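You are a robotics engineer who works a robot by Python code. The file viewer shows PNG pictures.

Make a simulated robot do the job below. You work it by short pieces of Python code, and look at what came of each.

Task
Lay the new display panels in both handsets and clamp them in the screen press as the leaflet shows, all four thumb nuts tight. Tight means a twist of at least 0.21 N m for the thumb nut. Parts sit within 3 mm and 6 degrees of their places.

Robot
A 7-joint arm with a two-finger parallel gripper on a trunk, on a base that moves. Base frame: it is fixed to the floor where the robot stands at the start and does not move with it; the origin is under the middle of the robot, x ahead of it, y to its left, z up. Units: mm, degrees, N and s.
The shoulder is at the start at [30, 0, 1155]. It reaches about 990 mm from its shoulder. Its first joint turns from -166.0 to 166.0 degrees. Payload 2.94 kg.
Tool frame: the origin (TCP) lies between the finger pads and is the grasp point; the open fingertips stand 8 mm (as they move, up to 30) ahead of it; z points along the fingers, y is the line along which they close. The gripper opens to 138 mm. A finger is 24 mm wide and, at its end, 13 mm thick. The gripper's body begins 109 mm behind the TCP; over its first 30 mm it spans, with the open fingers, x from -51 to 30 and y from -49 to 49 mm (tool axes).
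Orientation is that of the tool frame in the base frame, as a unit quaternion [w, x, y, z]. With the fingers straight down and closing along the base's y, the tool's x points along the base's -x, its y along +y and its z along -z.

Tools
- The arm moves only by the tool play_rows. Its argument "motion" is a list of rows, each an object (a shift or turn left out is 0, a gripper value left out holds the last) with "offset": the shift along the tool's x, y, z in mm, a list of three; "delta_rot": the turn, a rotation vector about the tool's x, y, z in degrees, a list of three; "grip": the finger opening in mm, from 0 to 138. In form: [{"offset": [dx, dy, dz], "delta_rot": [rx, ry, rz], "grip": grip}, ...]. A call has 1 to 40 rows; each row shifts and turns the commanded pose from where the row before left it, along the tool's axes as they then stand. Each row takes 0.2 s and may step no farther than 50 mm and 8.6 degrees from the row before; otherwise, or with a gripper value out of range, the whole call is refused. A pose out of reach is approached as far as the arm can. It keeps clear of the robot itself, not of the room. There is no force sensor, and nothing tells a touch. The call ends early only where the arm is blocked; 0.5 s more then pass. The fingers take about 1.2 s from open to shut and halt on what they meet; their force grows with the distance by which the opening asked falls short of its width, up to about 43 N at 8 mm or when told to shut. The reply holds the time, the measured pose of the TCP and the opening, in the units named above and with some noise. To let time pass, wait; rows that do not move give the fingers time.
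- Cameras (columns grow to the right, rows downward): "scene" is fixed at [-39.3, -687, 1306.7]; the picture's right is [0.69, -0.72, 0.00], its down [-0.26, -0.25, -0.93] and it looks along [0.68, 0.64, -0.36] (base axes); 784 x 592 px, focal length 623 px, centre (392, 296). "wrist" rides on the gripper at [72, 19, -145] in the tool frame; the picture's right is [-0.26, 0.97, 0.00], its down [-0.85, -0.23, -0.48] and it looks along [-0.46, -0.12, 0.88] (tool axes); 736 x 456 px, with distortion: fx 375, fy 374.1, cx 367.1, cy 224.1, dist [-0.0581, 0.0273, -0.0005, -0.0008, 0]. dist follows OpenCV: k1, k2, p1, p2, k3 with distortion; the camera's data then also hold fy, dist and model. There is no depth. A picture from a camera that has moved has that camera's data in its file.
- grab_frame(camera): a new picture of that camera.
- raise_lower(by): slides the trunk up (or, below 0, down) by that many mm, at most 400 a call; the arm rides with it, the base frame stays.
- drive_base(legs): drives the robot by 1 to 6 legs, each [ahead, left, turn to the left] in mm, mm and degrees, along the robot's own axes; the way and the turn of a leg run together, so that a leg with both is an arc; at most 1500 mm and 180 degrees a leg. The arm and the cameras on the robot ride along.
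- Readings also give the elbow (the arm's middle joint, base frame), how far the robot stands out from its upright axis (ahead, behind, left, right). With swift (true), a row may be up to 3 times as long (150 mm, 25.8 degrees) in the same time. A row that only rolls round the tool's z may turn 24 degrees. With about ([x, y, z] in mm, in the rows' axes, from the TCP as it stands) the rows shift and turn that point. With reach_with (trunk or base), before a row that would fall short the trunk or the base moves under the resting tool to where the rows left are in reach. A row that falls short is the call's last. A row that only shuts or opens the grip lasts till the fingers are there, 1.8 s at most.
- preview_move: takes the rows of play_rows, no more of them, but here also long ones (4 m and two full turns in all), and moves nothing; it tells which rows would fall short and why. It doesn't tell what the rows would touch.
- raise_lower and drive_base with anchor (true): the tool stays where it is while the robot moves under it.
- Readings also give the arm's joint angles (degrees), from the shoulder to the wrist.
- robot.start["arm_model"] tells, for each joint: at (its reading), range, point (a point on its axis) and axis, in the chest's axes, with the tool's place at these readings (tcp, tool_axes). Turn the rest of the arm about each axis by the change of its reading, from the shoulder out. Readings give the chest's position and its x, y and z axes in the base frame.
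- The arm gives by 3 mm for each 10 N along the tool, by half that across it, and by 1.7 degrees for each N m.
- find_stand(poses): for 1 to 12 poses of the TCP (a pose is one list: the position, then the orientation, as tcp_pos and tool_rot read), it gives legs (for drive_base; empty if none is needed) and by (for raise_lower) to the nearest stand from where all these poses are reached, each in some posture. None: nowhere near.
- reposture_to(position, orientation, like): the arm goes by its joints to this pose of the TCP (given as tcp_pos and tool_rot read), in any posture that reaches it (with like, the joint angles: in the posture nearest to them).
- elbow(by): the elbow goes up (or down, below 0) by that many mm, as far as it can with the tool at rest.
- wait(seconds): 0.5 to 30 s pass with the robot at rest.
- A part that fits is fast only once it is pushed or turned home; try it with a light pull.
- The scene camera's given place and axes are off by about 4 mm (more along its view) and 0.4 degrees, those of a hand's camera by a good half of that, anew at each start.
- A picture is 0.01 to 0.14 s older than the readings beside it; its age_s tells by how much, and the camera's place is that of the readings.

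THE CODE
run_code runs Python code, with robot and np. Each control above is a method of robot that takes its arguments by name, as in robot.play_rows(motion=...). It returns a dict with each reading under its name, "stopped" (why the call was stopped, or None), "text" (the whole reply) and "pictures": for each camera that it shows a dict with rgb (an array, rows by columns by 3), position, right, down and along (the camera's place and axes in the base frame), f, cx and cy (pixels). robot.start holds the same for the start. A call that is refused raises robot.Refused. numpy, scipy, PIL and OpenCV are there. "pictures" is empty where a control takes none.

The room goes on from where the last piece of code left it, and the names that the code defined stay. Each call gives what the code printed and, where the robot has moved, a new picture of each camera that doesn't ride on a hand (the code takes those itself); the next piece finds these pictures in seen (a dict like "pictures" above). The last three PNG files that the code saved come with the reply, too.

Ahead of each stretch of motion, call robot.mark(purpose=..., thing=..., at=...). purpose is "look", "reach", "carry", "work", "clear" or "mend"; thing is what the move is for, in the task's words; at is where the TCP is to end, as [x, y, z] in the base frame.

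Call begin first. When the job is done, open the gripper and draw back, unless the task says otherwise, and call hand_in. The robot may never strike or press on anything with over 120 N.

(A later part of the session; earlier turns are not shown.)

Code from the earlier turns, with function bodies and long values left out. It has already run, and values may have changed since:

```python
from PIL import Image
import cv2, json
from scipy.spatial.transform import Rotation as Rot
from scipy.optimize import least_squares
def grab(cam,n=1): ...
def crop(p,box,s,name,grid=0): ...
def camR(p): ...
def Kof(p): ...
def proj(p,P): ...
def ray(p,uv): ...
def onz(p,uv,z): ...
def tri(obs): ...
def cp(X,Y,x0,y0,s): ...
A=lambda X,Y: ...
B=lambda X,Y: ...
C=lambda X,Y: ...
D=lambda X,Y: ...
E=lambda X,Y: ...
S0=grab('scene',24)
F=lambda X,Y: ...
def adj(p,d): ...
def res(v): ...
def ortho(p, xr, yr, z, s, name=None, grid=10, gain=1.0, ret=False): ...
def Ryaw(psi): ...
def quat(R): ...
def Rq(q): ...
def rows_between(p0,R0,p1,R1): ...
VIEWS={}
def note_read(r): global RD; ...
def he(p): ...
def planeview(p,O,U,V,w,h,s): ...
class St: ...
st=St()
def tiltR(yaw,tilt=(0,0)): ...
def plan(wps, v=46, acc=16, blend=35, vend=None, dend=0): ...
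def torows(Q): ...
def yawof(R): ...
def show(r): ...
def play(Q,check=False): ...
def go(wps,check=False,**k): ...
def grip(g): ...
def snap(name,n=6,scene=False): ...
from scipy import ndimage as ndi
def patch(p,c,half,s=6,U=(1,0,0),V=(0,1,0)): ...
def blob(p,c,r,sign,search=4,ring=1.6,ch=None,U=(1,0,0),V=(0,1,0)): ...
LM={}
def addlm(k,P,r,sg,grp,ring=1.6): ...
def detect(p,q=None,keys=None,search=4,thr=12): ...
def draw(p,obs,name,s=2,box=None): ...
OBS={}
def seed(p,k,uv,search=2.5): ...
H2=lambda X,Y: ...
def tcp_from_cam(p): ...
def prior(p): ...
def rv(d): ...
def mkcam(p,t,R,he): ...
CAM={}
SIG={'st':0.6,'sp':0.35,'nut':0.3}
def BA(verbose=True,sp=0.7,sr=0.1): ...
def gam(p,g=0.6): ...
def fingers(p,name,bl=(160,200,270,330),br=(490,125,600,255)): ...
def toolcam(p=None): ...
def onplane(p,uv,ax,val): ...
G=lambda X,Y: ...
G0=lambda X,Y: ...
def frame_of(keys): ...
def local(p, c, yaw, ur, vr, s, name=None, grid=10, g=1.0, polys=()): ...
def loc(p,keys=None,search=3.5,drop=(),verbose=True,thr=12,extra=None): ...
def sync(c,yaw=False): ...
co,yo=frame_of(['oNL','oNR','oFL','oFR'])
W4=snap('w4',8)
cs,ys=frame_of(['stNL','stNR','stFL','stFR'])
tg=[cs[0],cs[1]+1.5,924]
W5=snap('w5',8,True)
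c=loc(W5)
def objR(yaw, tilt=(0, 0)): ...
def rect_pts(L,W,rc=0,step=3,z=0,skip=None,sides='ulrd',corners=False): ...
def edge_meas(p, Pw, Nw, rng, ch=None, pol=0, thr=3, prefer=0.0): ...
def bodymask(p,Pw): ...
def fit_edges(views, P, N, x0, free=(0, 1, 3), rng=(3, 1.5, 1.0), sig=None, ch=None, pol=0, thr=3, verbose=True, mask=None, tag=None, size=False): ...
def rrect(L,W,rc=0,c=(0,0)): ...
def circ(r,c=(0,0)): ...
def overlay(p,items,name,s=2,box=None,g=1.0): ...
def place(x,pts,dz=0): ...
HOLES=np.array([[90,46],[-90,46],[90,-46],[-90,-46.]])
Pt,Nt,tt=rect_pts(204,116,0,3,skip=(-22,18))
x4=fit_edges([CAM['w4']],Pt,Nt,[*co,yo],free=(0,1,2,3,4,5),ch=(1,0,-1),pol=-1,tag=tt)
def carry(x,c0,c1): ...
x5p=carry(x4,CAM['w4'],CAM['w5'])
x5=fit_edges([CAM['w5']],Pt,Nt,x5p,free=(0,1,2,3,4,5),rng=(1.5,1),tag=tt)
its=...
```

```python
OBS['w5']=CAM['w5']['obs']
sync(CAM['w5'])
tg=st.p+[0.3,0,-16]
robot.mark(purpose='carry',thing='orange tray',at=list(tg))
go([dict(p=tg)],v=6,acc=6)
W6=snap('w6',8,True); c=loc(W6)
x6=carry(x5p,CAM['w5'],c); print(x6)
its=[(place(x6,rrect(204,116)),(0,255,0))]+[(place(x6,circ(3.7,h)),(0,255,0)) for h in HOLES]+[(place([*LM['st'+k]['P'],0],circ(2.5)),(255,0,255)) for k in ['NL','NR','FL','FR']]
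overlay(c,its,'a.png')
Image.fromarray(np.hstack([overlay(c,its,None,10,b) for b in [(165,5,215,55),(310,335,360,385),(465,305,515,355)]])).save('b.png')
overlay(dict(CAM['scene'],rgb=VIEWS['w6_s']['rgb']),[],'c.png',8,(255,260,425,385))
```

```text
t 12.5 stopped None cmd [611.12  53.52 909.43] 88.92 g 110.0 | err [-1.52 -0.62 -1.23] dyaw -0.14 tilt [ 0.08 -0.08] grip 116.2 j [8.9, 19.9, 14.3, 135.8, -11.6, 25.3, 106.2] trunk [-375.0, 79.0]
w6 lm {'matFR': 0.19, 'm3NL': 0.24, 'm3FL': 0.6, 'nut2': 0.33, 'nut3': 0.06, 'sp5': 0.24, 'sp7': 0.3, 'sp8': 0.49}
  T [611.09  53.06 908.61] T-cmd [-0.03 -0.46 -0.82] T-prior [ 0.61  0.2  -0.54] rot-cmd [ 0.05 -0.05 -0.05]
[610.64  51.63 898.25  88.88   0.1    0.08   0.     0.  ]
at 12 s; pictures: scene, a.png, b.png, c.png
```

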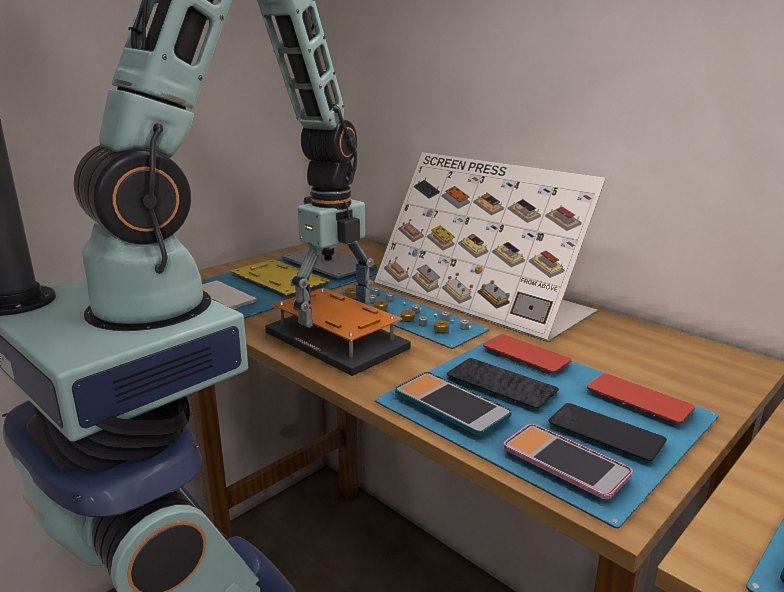

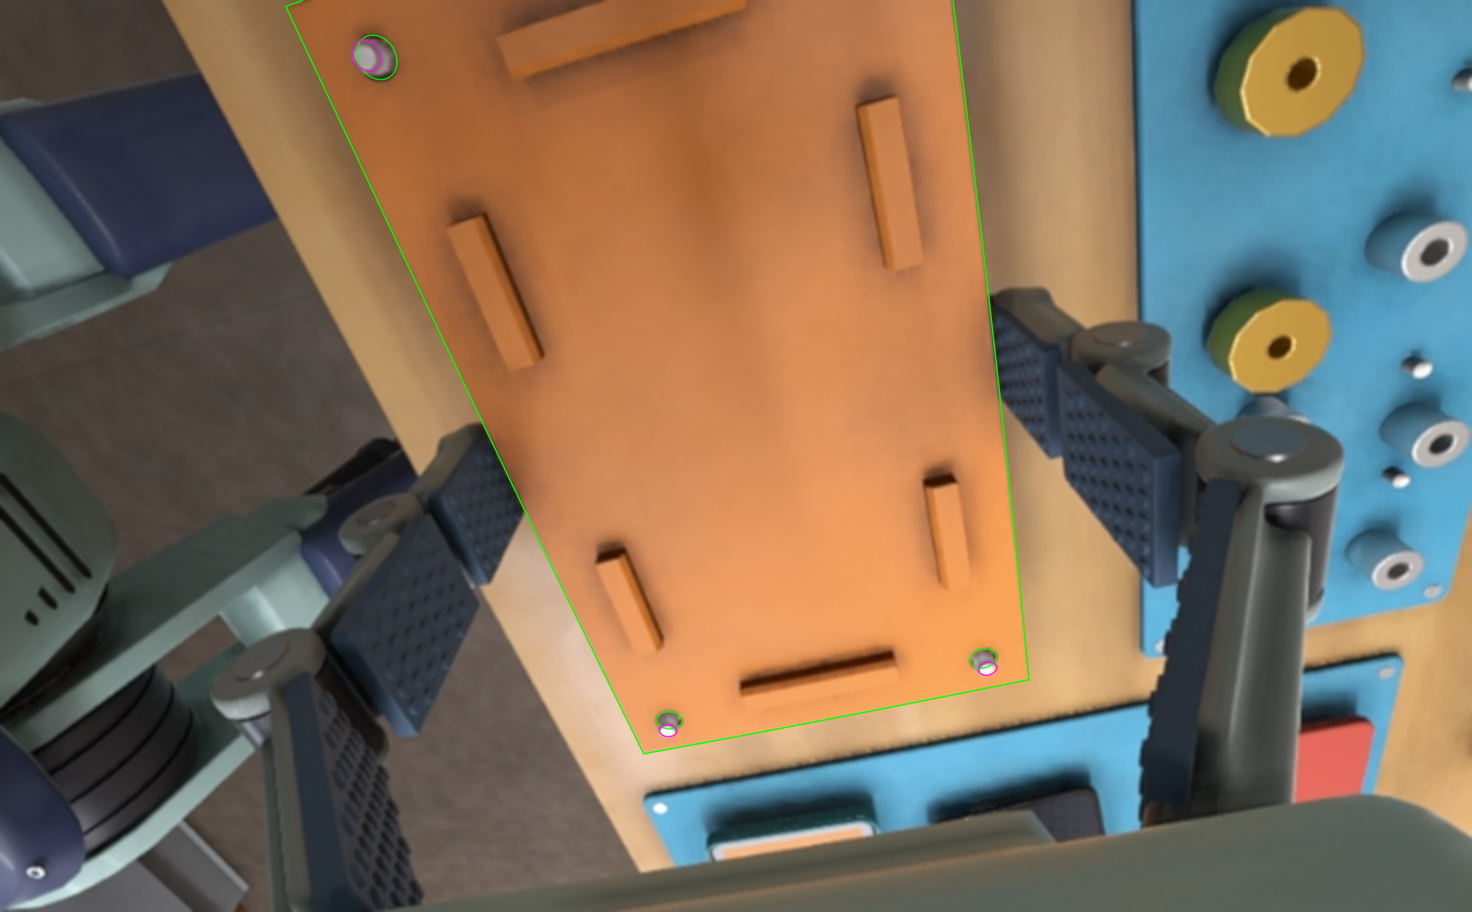

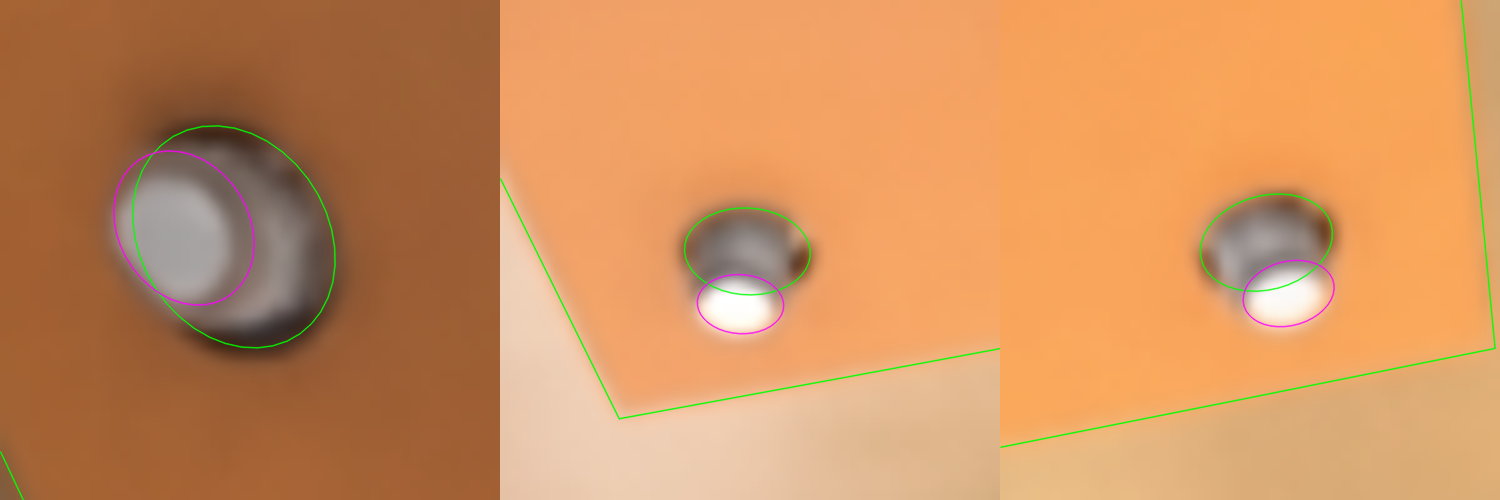

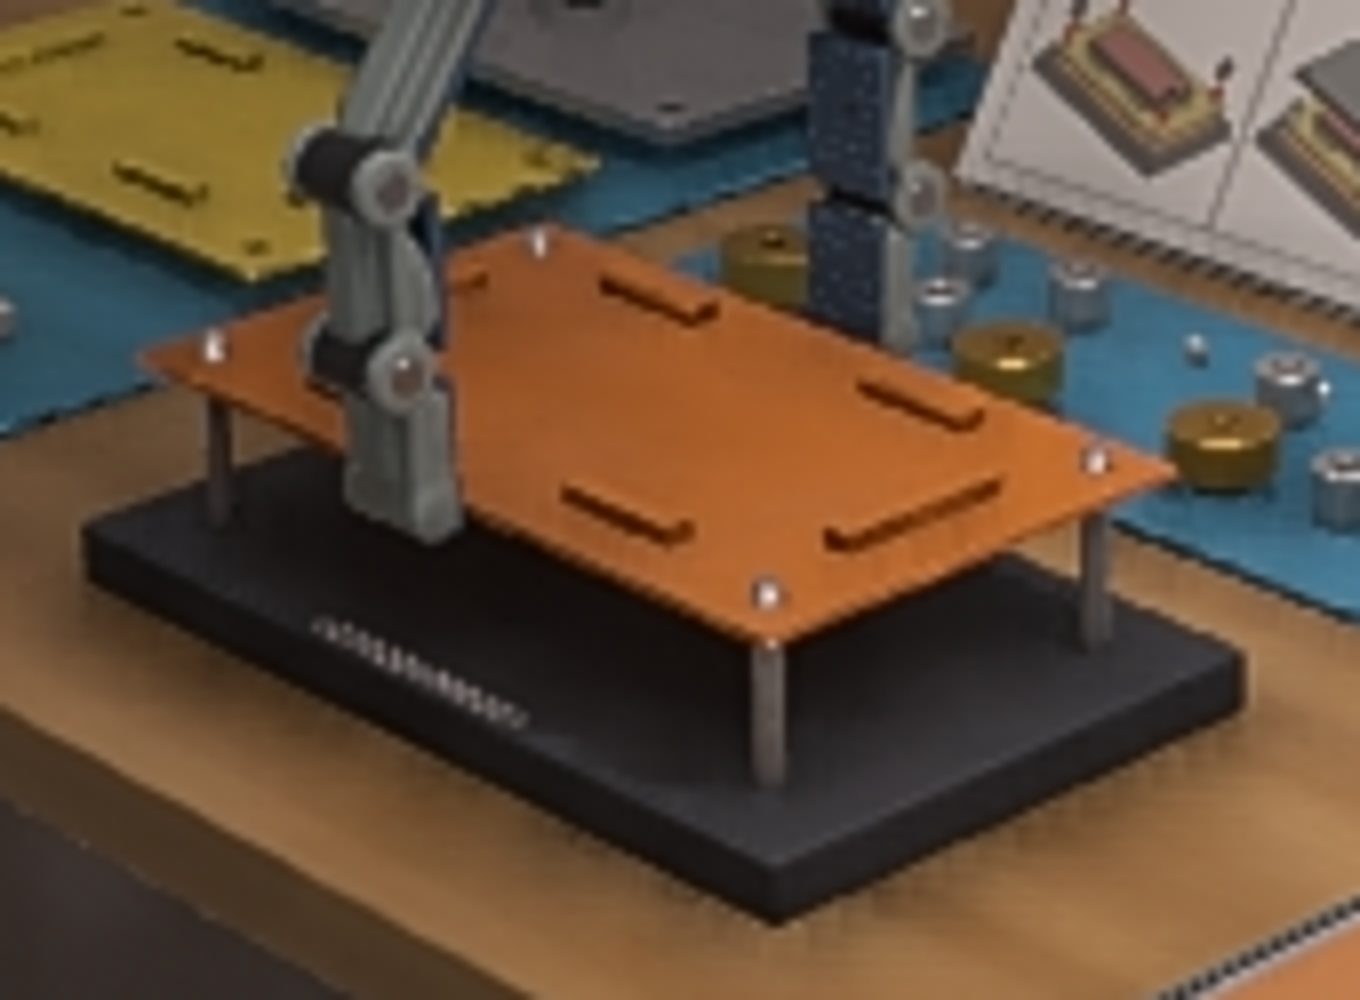

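```python
OBS['w6']=dict(CAM['w6']['obs']); 
OBS['w6'].update(stNL=np.array([182.2,28.2]),stNR=np.array([333.3,365.2]),stFR=np.array([493.3,334.2]))
SIG['st']=0.35
BA()
cs,ys=frame_of(['stNL','stNR','stFL','stFR']); print(cs,ys,[LM['st'+k]['P'] for k in ['NL','NR','FL','FR']])
for nm,obs in [('FL',[(CAM['w2'],(522.9,329.4)),(CAM['w1'],cp(1103,430,150,0,4.5)),(CAM['w0'],D(808,399))]),('NL',[(CAM['w2'],(387.7,355.8)),(CAM['scene'],A(63,305)),(CAM['w0'],D(750,72))]),('NR',[(CAM['w1'],cp(77,124,150,0,4.5)),(CAM['scene'],A(581,562))]),('FR',[(CAM['w1'],cp(305,643,150,0,4.5)),(CAM['scene'],A(934,402))]),('footNL',[(CAM['w2'],(387.5,346.3)),(CAM['scene'],A(66,345))])]:
    print(nm,tri(obs))
```

```text
he [ 1.1  -1.12  1.38  0.09 -0.08 -0.09] +- [0.56 0.55 1.78 0.05 0.06 0.1 ] sc [-0.19  0.58  4.44 -0.36  0.1  -0.51]
w0 n=34 rms 0.10 [] | T-cam [-1.2   0.32 -0.11] T-read [ 0.81 -0.07 -0.21] T-cmd [ 0.41 -0.07 -0.51] rot-cmd [-0.14 -0.1  -0.02]
w1 n=30 rms 0.06 [] | T-cam [ 0.11 -0.72 -0.34] T-read [0.26 0.09 0.97] T-cmd [-0.04 -0.81  0.67] rot-cmd [-0.09 -0.04 -0.07]
w2 n=11 rms 0.09 [] | T-cam [-1.74 -0.77  0.4 ] T-read [-0.04  0.33  0.45] T-cmd [ 1.06 -2.17  0.85] rot-cmd [-0.17  0.07  0.  ]
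scene n=36 rms 0.20 []
w3 n=5 rms 0.06 [] | T-cam [ 0.34 -0.38 -0.51] T-read [ 0.59 -0.08  0.31] T-cmd [-1.01  1.24 -0.79] rot-cmd [-0.05  0.1  -0.07]
w5 n=9 rms 0.05 [] | T-cam [-0.23  0.6  -0.23] T-read [ 0.99  0.48 -0.39] T-cmd [-0.8  -0.38  1.61] rot-cmd [-0.05 -0.01 -0.05]
w6 n=11 rms 0.04 [] | T-cam [-0.59  0.47 -1.16] T-read [ 0.52 -0.29  0.44] T-cmd [-1.   -0.9  -0.79] rot-cmd [-0.04 -0.   -0.11]
[609.73  52.12 902.36] 88.88535717839602 [array([565.53, 142.98, 902.38]), array([561.92, -36.96, 902.37]), array([657.42, 141.24, 902.34]), array([654.03, -38.79, 902.37])]
FL (array([678.22, 165.16, 856.62]), [array([-0.6, -0.2]), array([-0.2,  0.1]), array([0.2, 0.3])])
NL (array([544.99, 166.84, 856.08]), [array([0.1, 0.1]), array([-0.1,  0.1]), array([0. , 0.1])])
NR (array([540.3 , -60.27, 855.81]), [array([-0.1,  0.3]), array([-0.2,  0.1])])
FR (array([674.89, -62.82, 855.3 ]), [array([ 0.1, -0.2]), array([ 0.1, -0.1])])
footNL (array([545.16, 166.69, 843.26]), [array([-0.1, -0. ]), array([ 0., -0.])])
at 12 s; pictures: none, as the robot has not moved
```

```python
sync(CAM['w6'])
tg=st.p+[0,0.3,0]; tg[2]=870.0
robot.mark(purpose='carry',thing='orange tray',at=list(tg))
go([dict(p=tg)],v=12,acc=6,vend=4,dend=5)
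W7=snap('w7',8,True); c=loc(W7,keys=[k for k in LM if not LM[k].get('gone')])
print(carry(x5p,CAM['w5'],c))
draw(W7,c['obs'],'a.png')
overlay(dict(CAM['scene'],rgb=VIEWS['w7_s']['rgb']),[],'c.png',8,(255,260,425,385))
```

```text
t 13.9 stopped None cmd [610.12  52.91 870.  ] 88.92 g 110.0 | err [-0.42  1.39  4.3 ] dyaw -0.14 tilt [-0.08 -0.08] grip 116.2 j [5.4, 25.9, 10.8, 135.6, -14.4, 19.6, 109.0] trunk [-375.0, 79.0]
w7 lm {'m3FL': 0.28, 'nut2': 0.22, 'nut3': 0.22, 'nut4': 0.38, 'sp6': 0.29, 'stNL': 0.03, 'stNR': 0.1, 'stFR': 0.33}
  T [610.68  53.47 874.25] T-cmd [0.56 0.56 4.25] T-prior [ 0.18 -0.33  1.38] rot-cmd [-0.07  0.   -0.08]
[611.26  52.47 863.72  88.9    0.05   0.08   0.     0.  ]
at 14 s; pictures: scene, a.png, c.png
```

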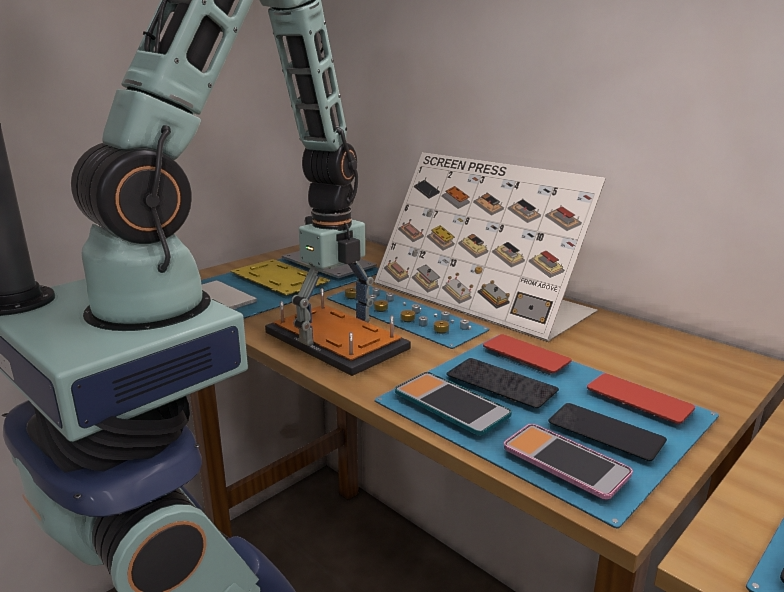

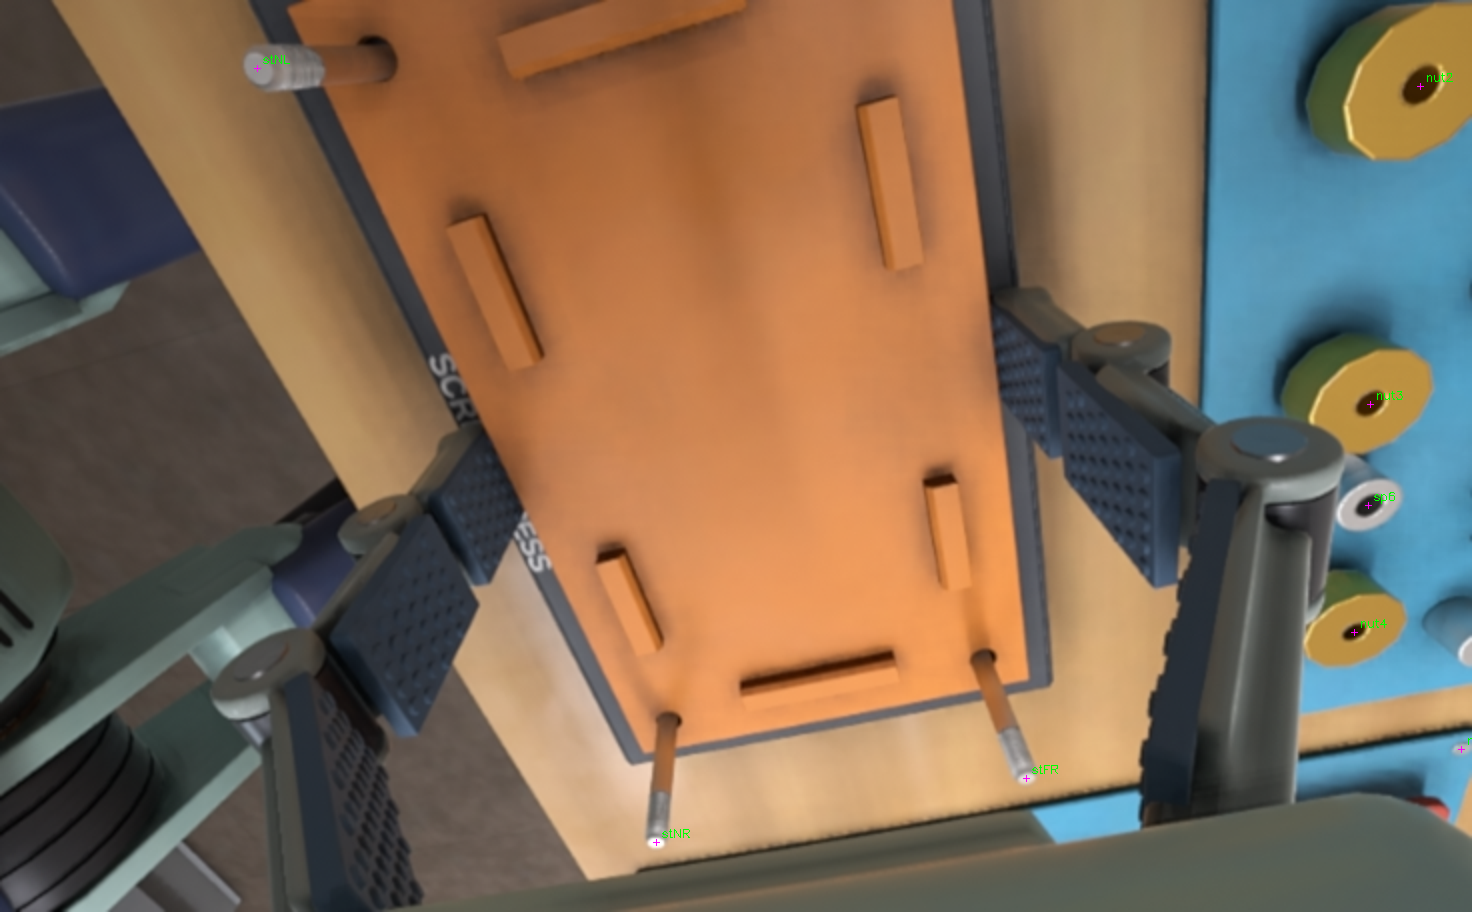

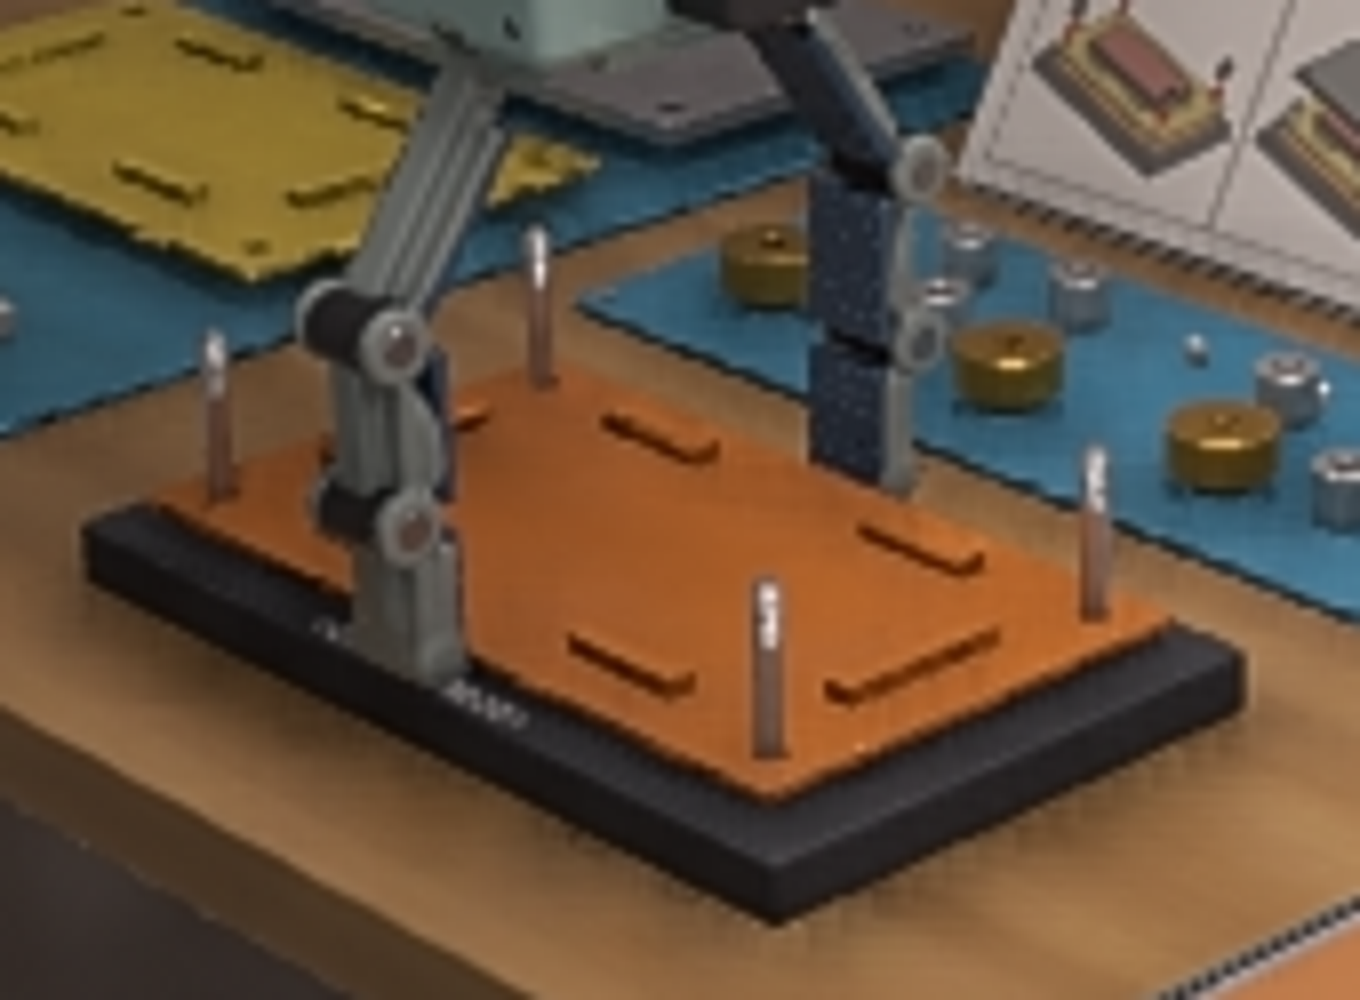

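```python
def ext(g): return 30-62.1+np.sqrt(62.1**2-(g/2-21.6)**2)
OBS['w7']=CAM['w7']['obs']
robot.mark(purpose='clear',thing='orange tray',at=[610.1,52.9,900])
p=st.p
play([[p[0],p[1],873.5,st.yaw,116,0,0],[p[0],p[1],873.5,st.yaw,120,0,0],[p[0],p[1],873.5,st.yaw,124,0,0]])
W8=snap('w8',4); c=loc(W8,keys=[k for k in LM if not LM[k].get('gone')])
x8=fit_edges([c],Pt,Nt,[cs[0],cs[1],858.5,ys],free=(0,1,2,3,4,5),rng=(3,1.5,1),ch=(1,0,-1),pol=-1,tag=tt)
assert abs(x8[2]-858.5)<2
tg=[572,-225,965]
robot.mark(purpose='reach',thing='teal handset',at=tg)
go([dict(p=[p[0],p[1],965],g=118,b=50),dict(p=tg,g=82)],check=True)
W9=snap('w9',8,True); c=loc(W9); draw(W9,c['obs'],'a.png')
```

```text
t 14.9 stopped None cmd [610.12  52.91 873.5 ] 88.92 g 124.0 | err [-0.42  0.79 -1.  ] dyaw -0.14 tilt [-0.08 -0.08] grip 123.9 j [5.3, 26.0, 10.7, 135.7, -14.4, 19.3, 109.0] trunk [-375.0, 79.0]
w8 lm {'nut2': 0.22, 'nut3': 0.65, 'nut4': 0.74, 'stNL': 0.09, 'stNR': 0.24, 'stFR': 0.05}
  T [610.96  53.79 872.56] T-cmd [ 0.84  0.87 -0.94] T-prior [ 1.16  0.23 -0.24] rot-cmd [ 0.09  0.13 -0.09]
fit [610.31  52.77 860.48  88.8    0.08  -0.01   0.     0.  ] inl 150/151 med|r| 0.09 d:51/52 l:55/55 r:44/44
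t 17.5 stopped None cmd [ 572. -225.  965.] 88.92 g 82.0 | err [ 0.4  0.4 -0.1] dyaw 0.10 tilt [-0.16  0.  ] grip 81.7 j [46.2, 17.6, 6.0, 123.7, -3.1, 38.9, 52.9] trunk [-375.0, 79.0]
w9 lm {'m3NL': 0.1, 'm3NR': 0.43, 'm3FR': 0.25}
  T [ 572.75 -224.58  964.47] T-cmd [ 0.75  0.42 -0.53] T-prior [ 0.35 -0.07 -0.34] rot-cmd [0.02 0.27 0.01]
at 18 s; pictures: scene, a.png
```

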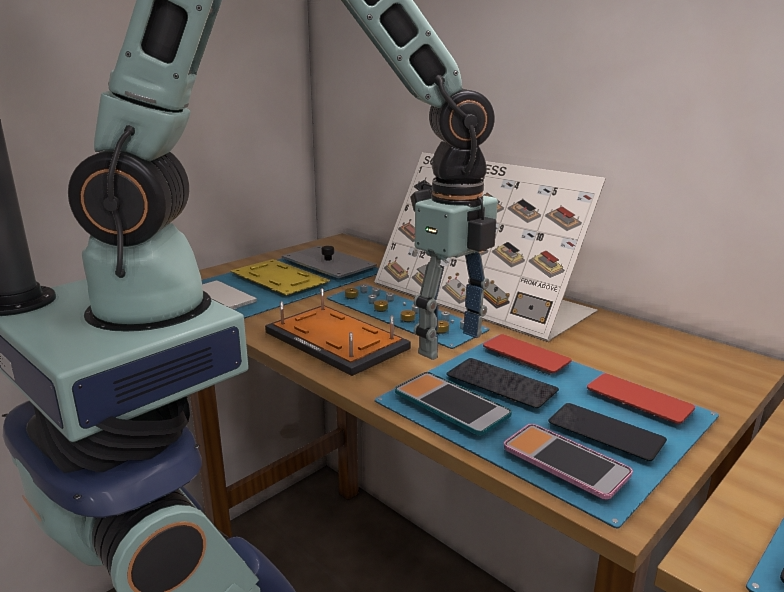

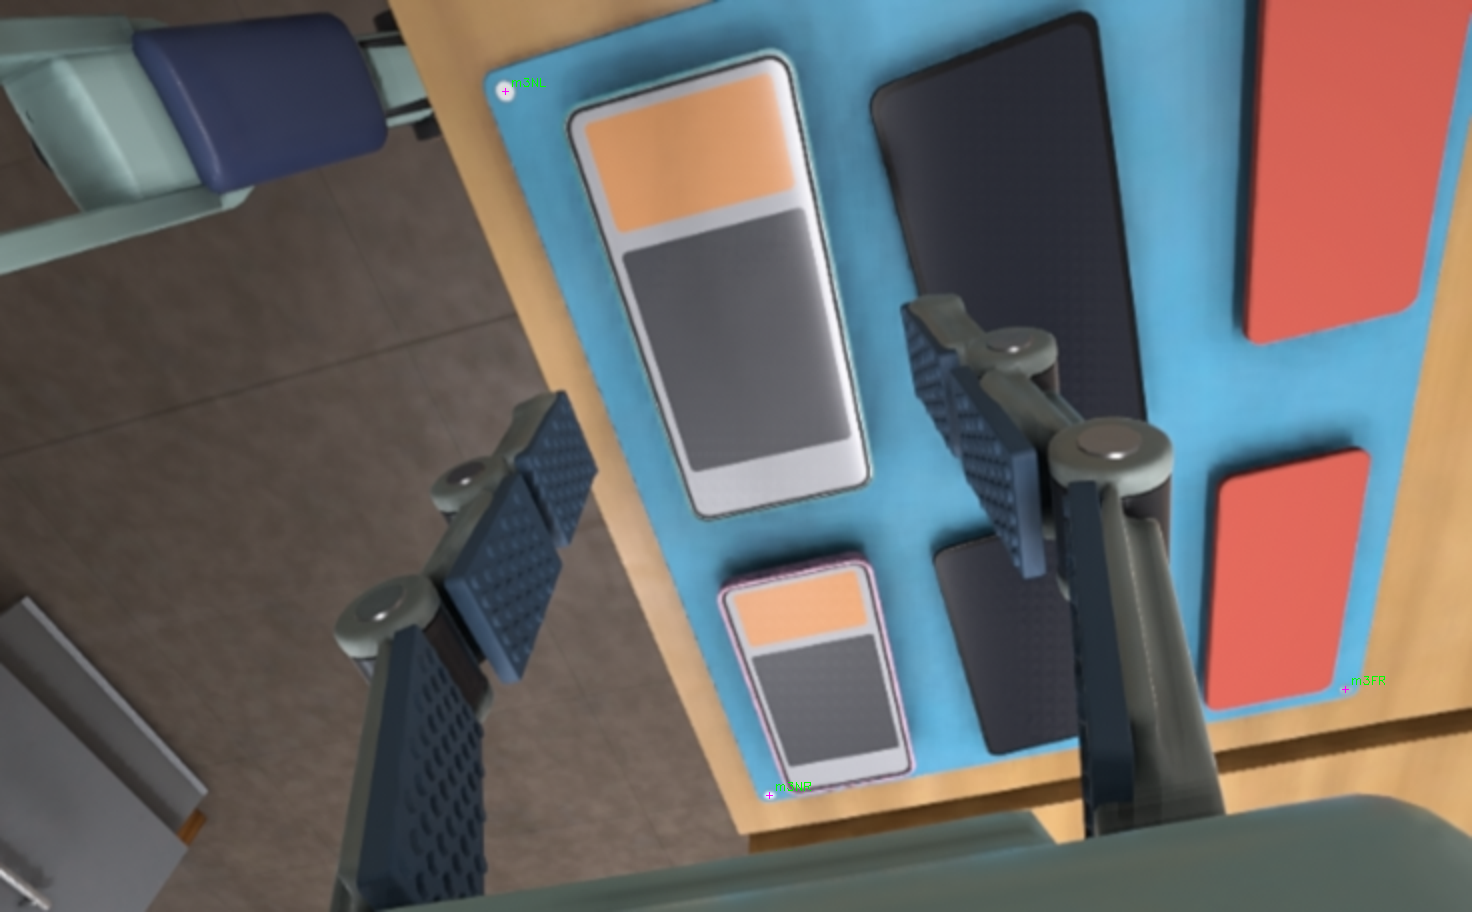

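```python
OBS['w9']=CAM['w9']['obs']
BA(False)
CAM['scene']['rgb']=S0['rgb']
V=[CAM['w9'],CAM['w1'],CAM['w0'],CAM['scene']]
def fitrect(views,c,yaw,L,W,rc,free=(0,1,2,3,6,7),**k):
    P,N,tg=rect_pts(L,W,rc,3,skip=k.pop('skip',None),sides=k.pop('sides','ulrd'))
    x=fit_edges(views,P,N,[*c,yaw],free=free,tag=tg,**k); print('   L,W',round(L+x[6],2),round(W+x[7],2)); x[6]+=L; x[7]+=W; return x
print('teal batt'); xb=fitrect(V,[569,-243,859],89,87,60,1,ch=(1,1,1),pol=1,thr=20)
print('pink batt'); xpb=fitrect(V,[560,-425,859],89,77,53,1,ch=(1,1,1),pol=1,thr=20)
print('r1'); xr1=fitrect(V,[771,-226,858],89,135,58,6,ch=(1,0,-1),pol=-1,thr=20)
print('r2'); xr2=fitrect(V,[760,-419,858],89,135,58,6,ch=(1,0,-1),pol=-1,thr=20)
print('d1'); xd1=fitrect(V,[662,-251,857],93.5,153,69,6,ch=(0,0.5,1),pol=1,thr=20)
print('d2'); xd2=fitrect(V,[649,-419,857],93.5,135,61,6,ch=(0,0.5,1),pol=1,thr=20)
local(CAM['w9'],[xb[0]+0.2,xb[1]+11,xb[2]],xb[3],(-90,90),(-45,70),8,'a.png')
local(CAM['w9'],xd1[:3],xd1[3],(-90,90),(-45,45),8,'b.png',g=0.6,polys=[(rrect(xd1[6],xd1[7],6),(255,0,0))])
crop(gam(S0),(385,325,585,445),8,'c.png',10)
```

```text
teal batt
fit [ 567.87 -244.32  859.88   88.15    0.      0.     -0.01    1.98] inl 378/378 med|r| 0.08 d:97/97 l:107/107 r:86/86 u:88/88
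   L,W 86.99 61.98
pink batt
fit [ 558.27 -424.2   859.92   88.85    0.      0.     -0.07    2.15] inl 296/296 med|r| 0.12 d:75/75 l:72/72 r:74/74 u:75/75
   L,W 76.93 55.15
r1
fit [ 773.04 -226.34  856.98   89.18    0.      0.      1.94    1.97] inl 303/308 med|r| 0.21 d:82/82 l:103/108 r:80/80 u:38/38
   L,W 136.94 59.97
r2
fit [ 762.39 -417.87  857.56   88.82    0.      0.      2.44    1.47] inl 242/245 med|r| 0.23 d:43/43 l:69/70 r:77/77 u:53/55
   L,W 137.44 59.47
d1
fit [ 665.6  -249.09  855.24   94.15    0.      0.      2.2     6.25] inl 274/279 med|r| 0.14 d:55/56 l:3/4 r:160/163 u:56/56
   L,W 155.2 75.25
d2
fit [ 651.74 -419.88  855.5    93.96    0.      0.      1.97    5.47] inl 201/201 med|r| 0.08 d:68/68 l:33/33 r:76/76 u:24/24
   L,W 136.97 66.47
at 18 s; pictures: a.png, b.png, c.png
```

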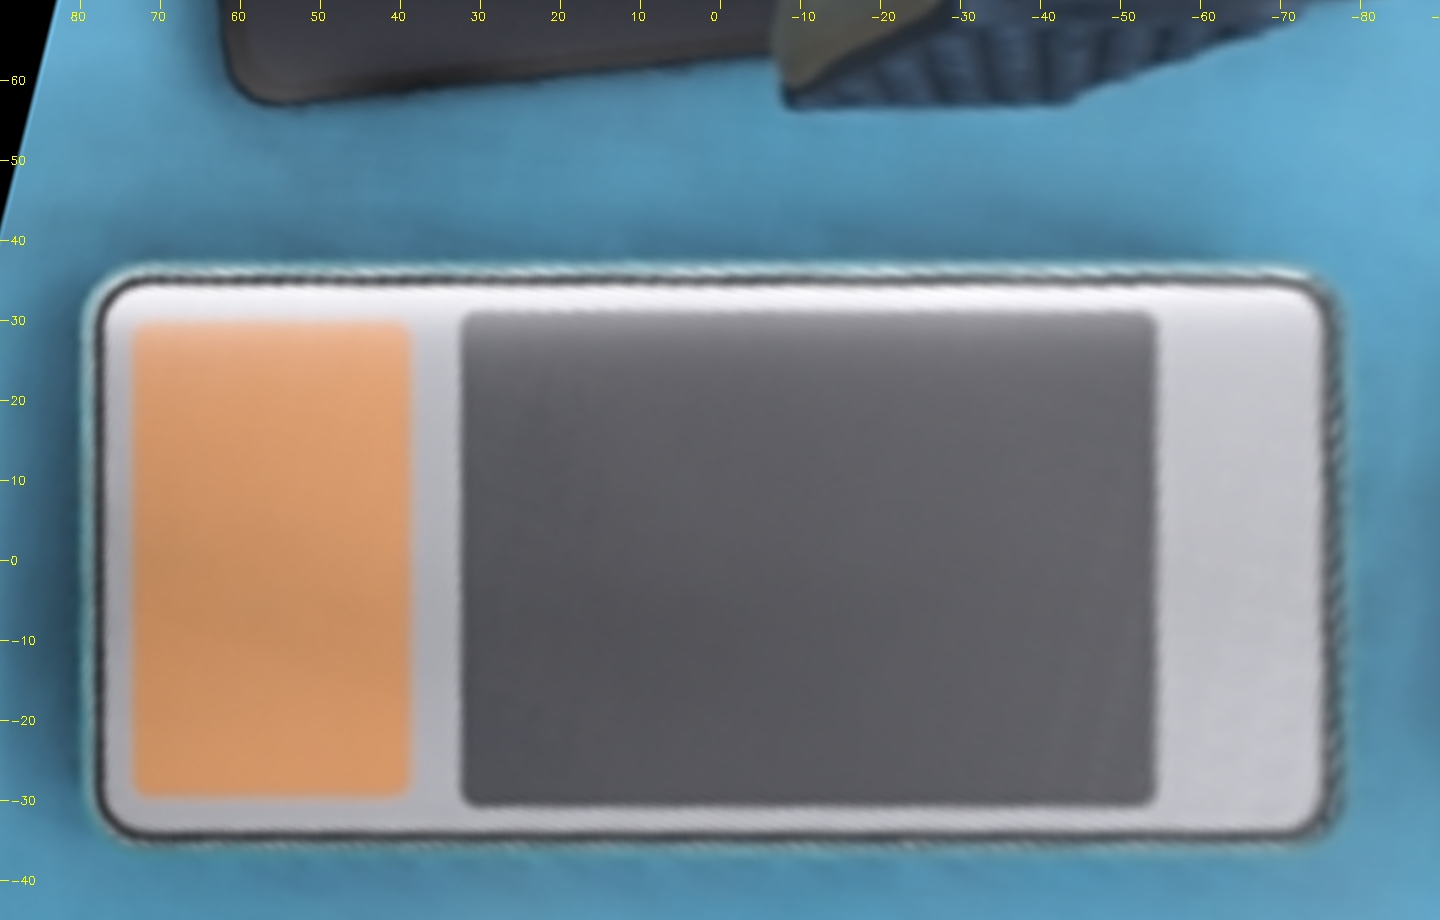

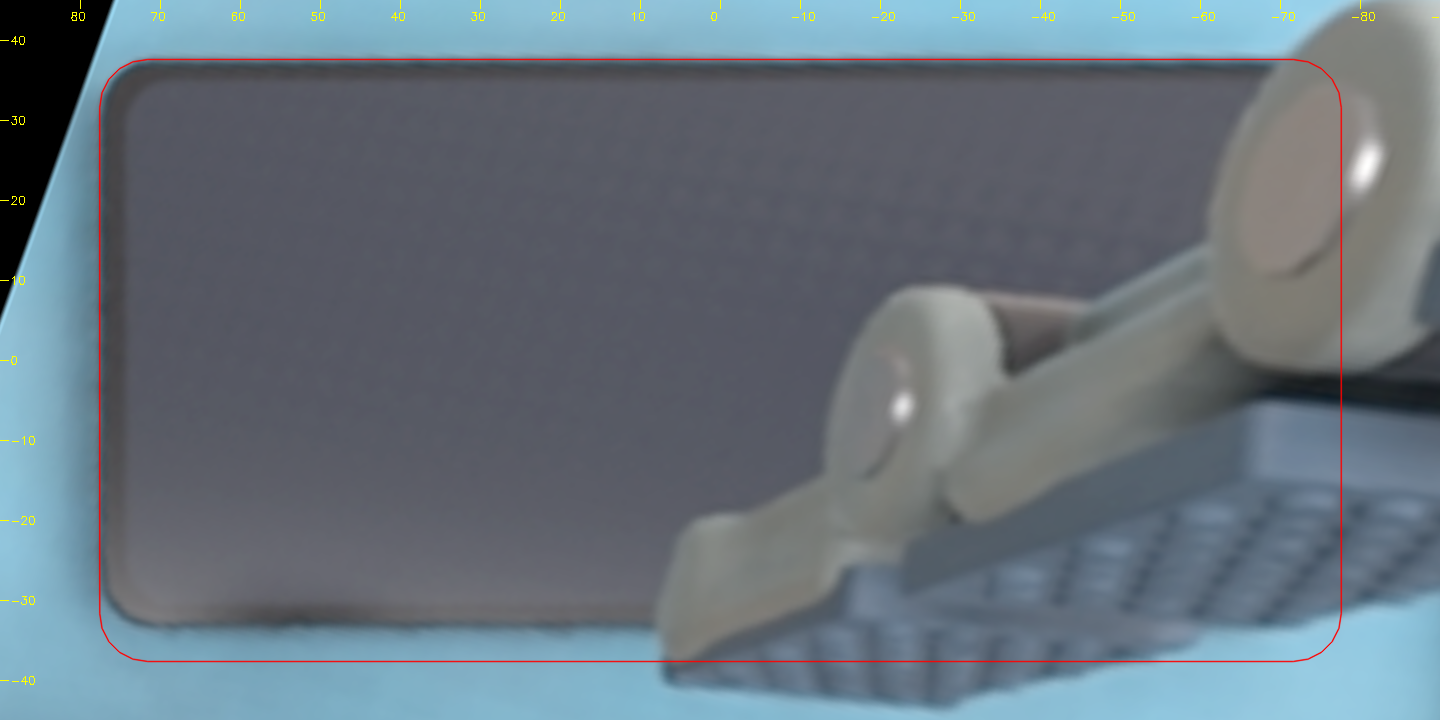

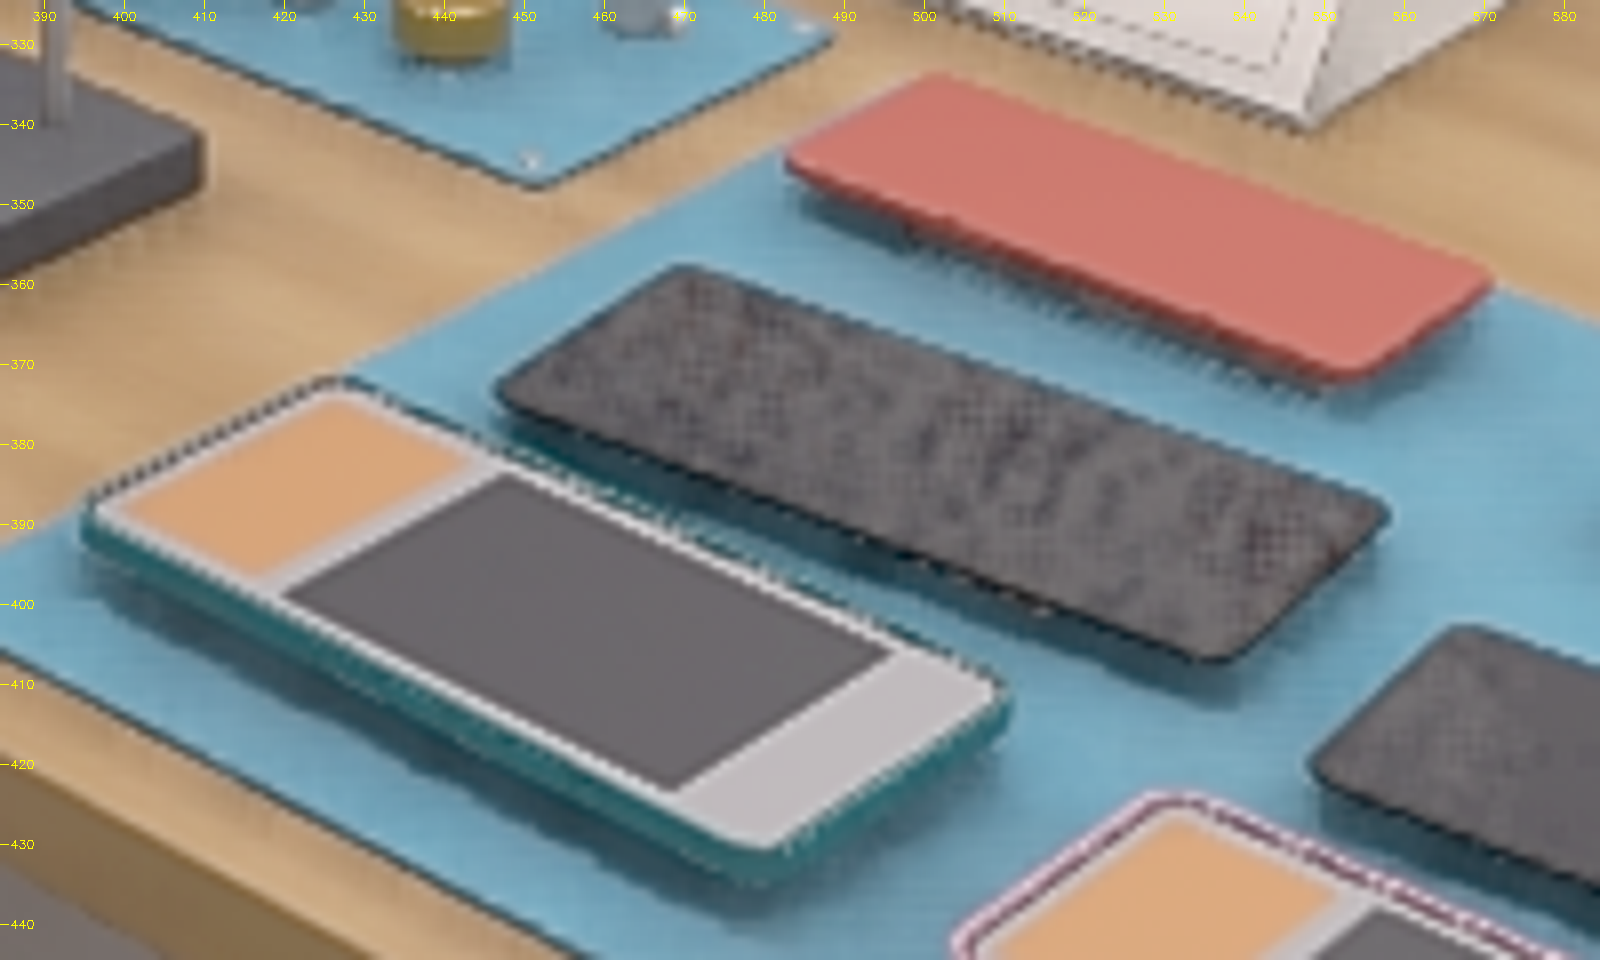

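```python
def Uv(yaw): return np.array([np.cos(np.radians(yaw)),np.sin(np.radians(yaw)),0])
hc=xb[:3]+11.9*Uv(xb[3]); print(hc)
sync(CAM['w9'])
tg=[hc[0],hc[1],882.8]
robot.mark(purpose='reach',thing='teal handset',at=tg)
go([dict(p=[hc[0],hc[1],920],yaw=xb[3]),dict(p=tg)],v=30,acc=12,vend=6,dend=12)
W10=snap('w10',6); c=loc(W10); draw(W10,c.get('obs',{}),'a.png')
xb10=fitrect([c],xb[:3],xb[3],87,62,1,free=(0,1,2,3),ch=(1,1,1),pol=1,thr=20)
```

```text
[ 568.26 -232.42  859.88]
t 19.4 stopped None cmd [ 568.26 -232.42  882.8 ] 88.15 g 82.0 | err [-3.46  1.42 -0.2 ] dyaw 0.40 tilt [-0.24 -0.08] grip 81.7 j [45.3, 28.8, 3.6, 125.3, -4.4, 26.1, 53.3] trunk [-375.0, 79.0]
w10 lm {'m3NL': 0.01}
  T [ 566.66 -231.06  882.7 ] T-cmd [-1.6   1.36 -0.1 ] T-prior [-0.    0.41  0.03] rot-cmd [-0.07  0.27  0.39]
fit [ 568.02 -244.1   860.11   88.24    0.      0.      0.      0.  ] inl 114/114 med|r| 0.07 d:29/29 l:28/28 r:28/28 u:29/29
   L,W 87.0 62.0
at 19 s; pictures: scene, a.png
```

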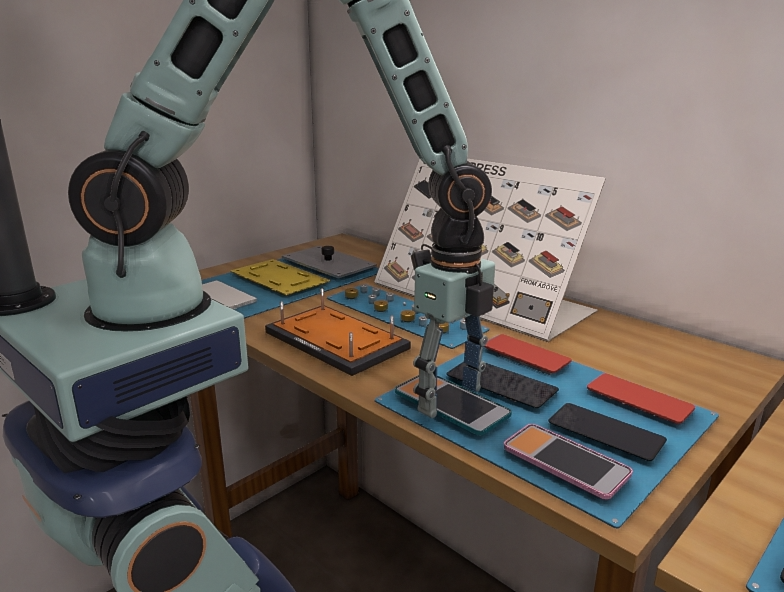

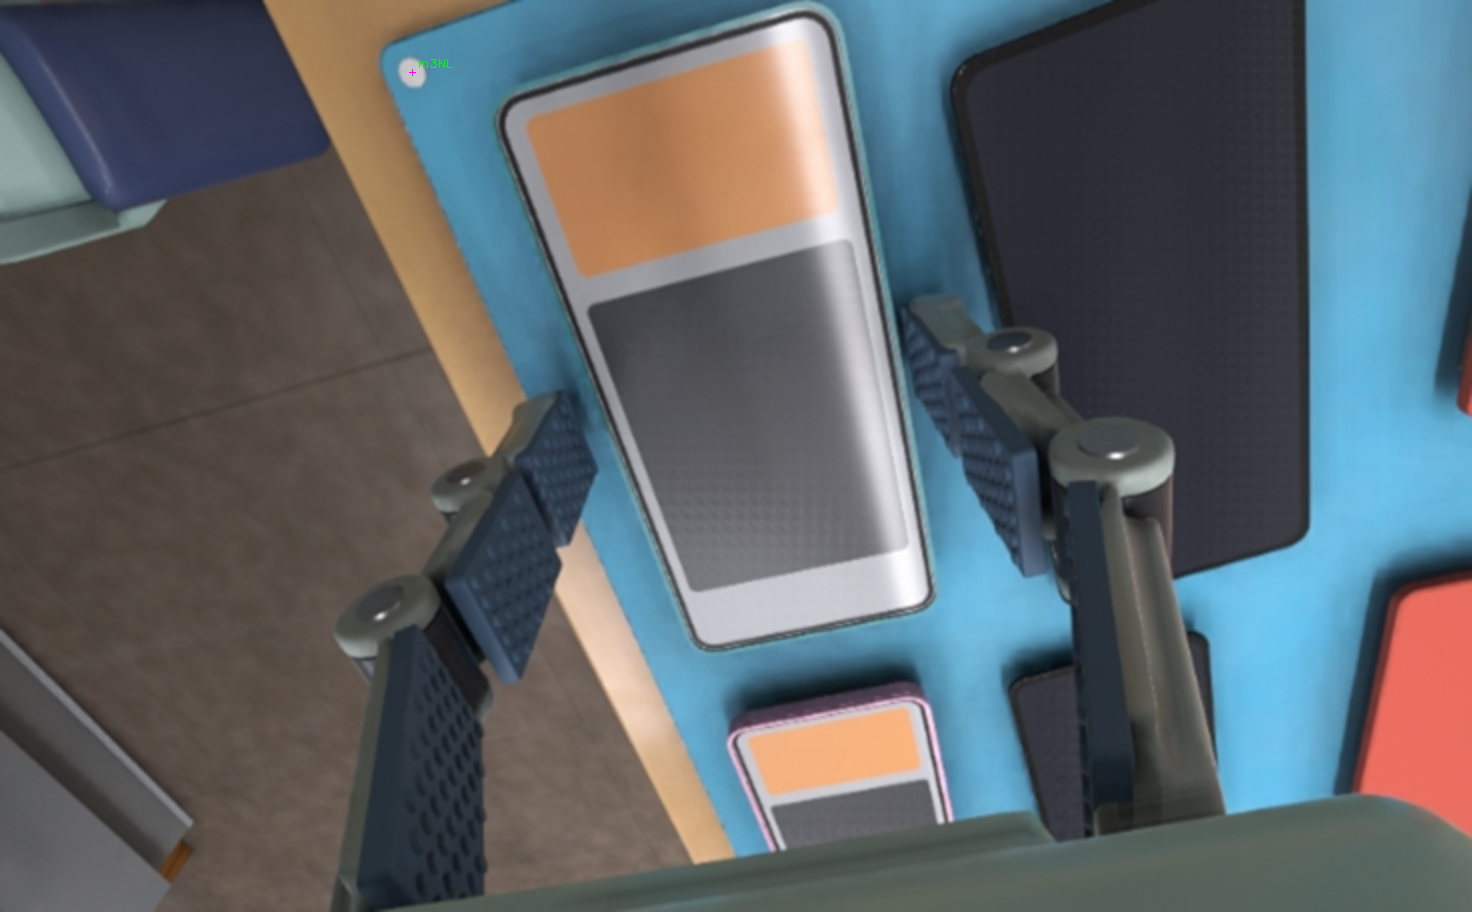

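```python
sync(c,True)
p=st.p+[1.4,0,0]
play([[*p,88.25,78,0,0]]); grip(68)
W11=snap('w11',6); c11=loc(W11)
xb11=fitrect([c11],xb[:3],xb[3],87,62,1,free=(0,1,2,3,4,5),ch=(1,1,1),pol=1,thr=20)
local(c11,xb11[:3]+11.9*Uv(xb11[3]),xb11[3],(-90,90),(-45,45),8,'a.png',polys=[(rrect(158,73.5,7),(255,0,0))])
overlay(c11,[],'b.png')
```

```text
t 20.0 stopped None cmd [ 568.06 -231.06  882.7 ] 88.25 g 78.0 | err [-1.36 -0.04 -0.5 ] dyaw -0.19 tilt [-0.24 -0.08] grip 77.7 j [45.0, 28.9, 3.5, 125.0, -4.3, 26.3, 53.8] trunk [-375.0, 79.0]
t 21.1 stopped None cmd [ 568.06 -231.06  882.7 ] 88.25 g 68.0 | err [-1.46 -0.04 -0.5 ] dyaw -0.19 tilt [-0.16  0.  ] grip 74.0 j [45.1, 28.9, 3.5, 125.0, -4.2, 26.2, 53.7] trunk [-375.0, 79.0]
w11 lm {'m3NL': 0.02}
  T [ 568.22 -231.53  882.4 ] T-cmd [ 0.16 -0.47 -0.3 ] T-prior [ 0.59 -0.14 -0.23] rot-cmd [-0.05  0.19 -0.26]
fit [ 567.63 -244.03  859.61   88.13    0.14    0.05    0.      0.  ] inl 114/114 med|r| 0.05 d:29/29 l:28/28 r:28/28 u:29/29
   L,W 87.0 62.0
at 21 s; pictures: scene, a.png, b.png
```

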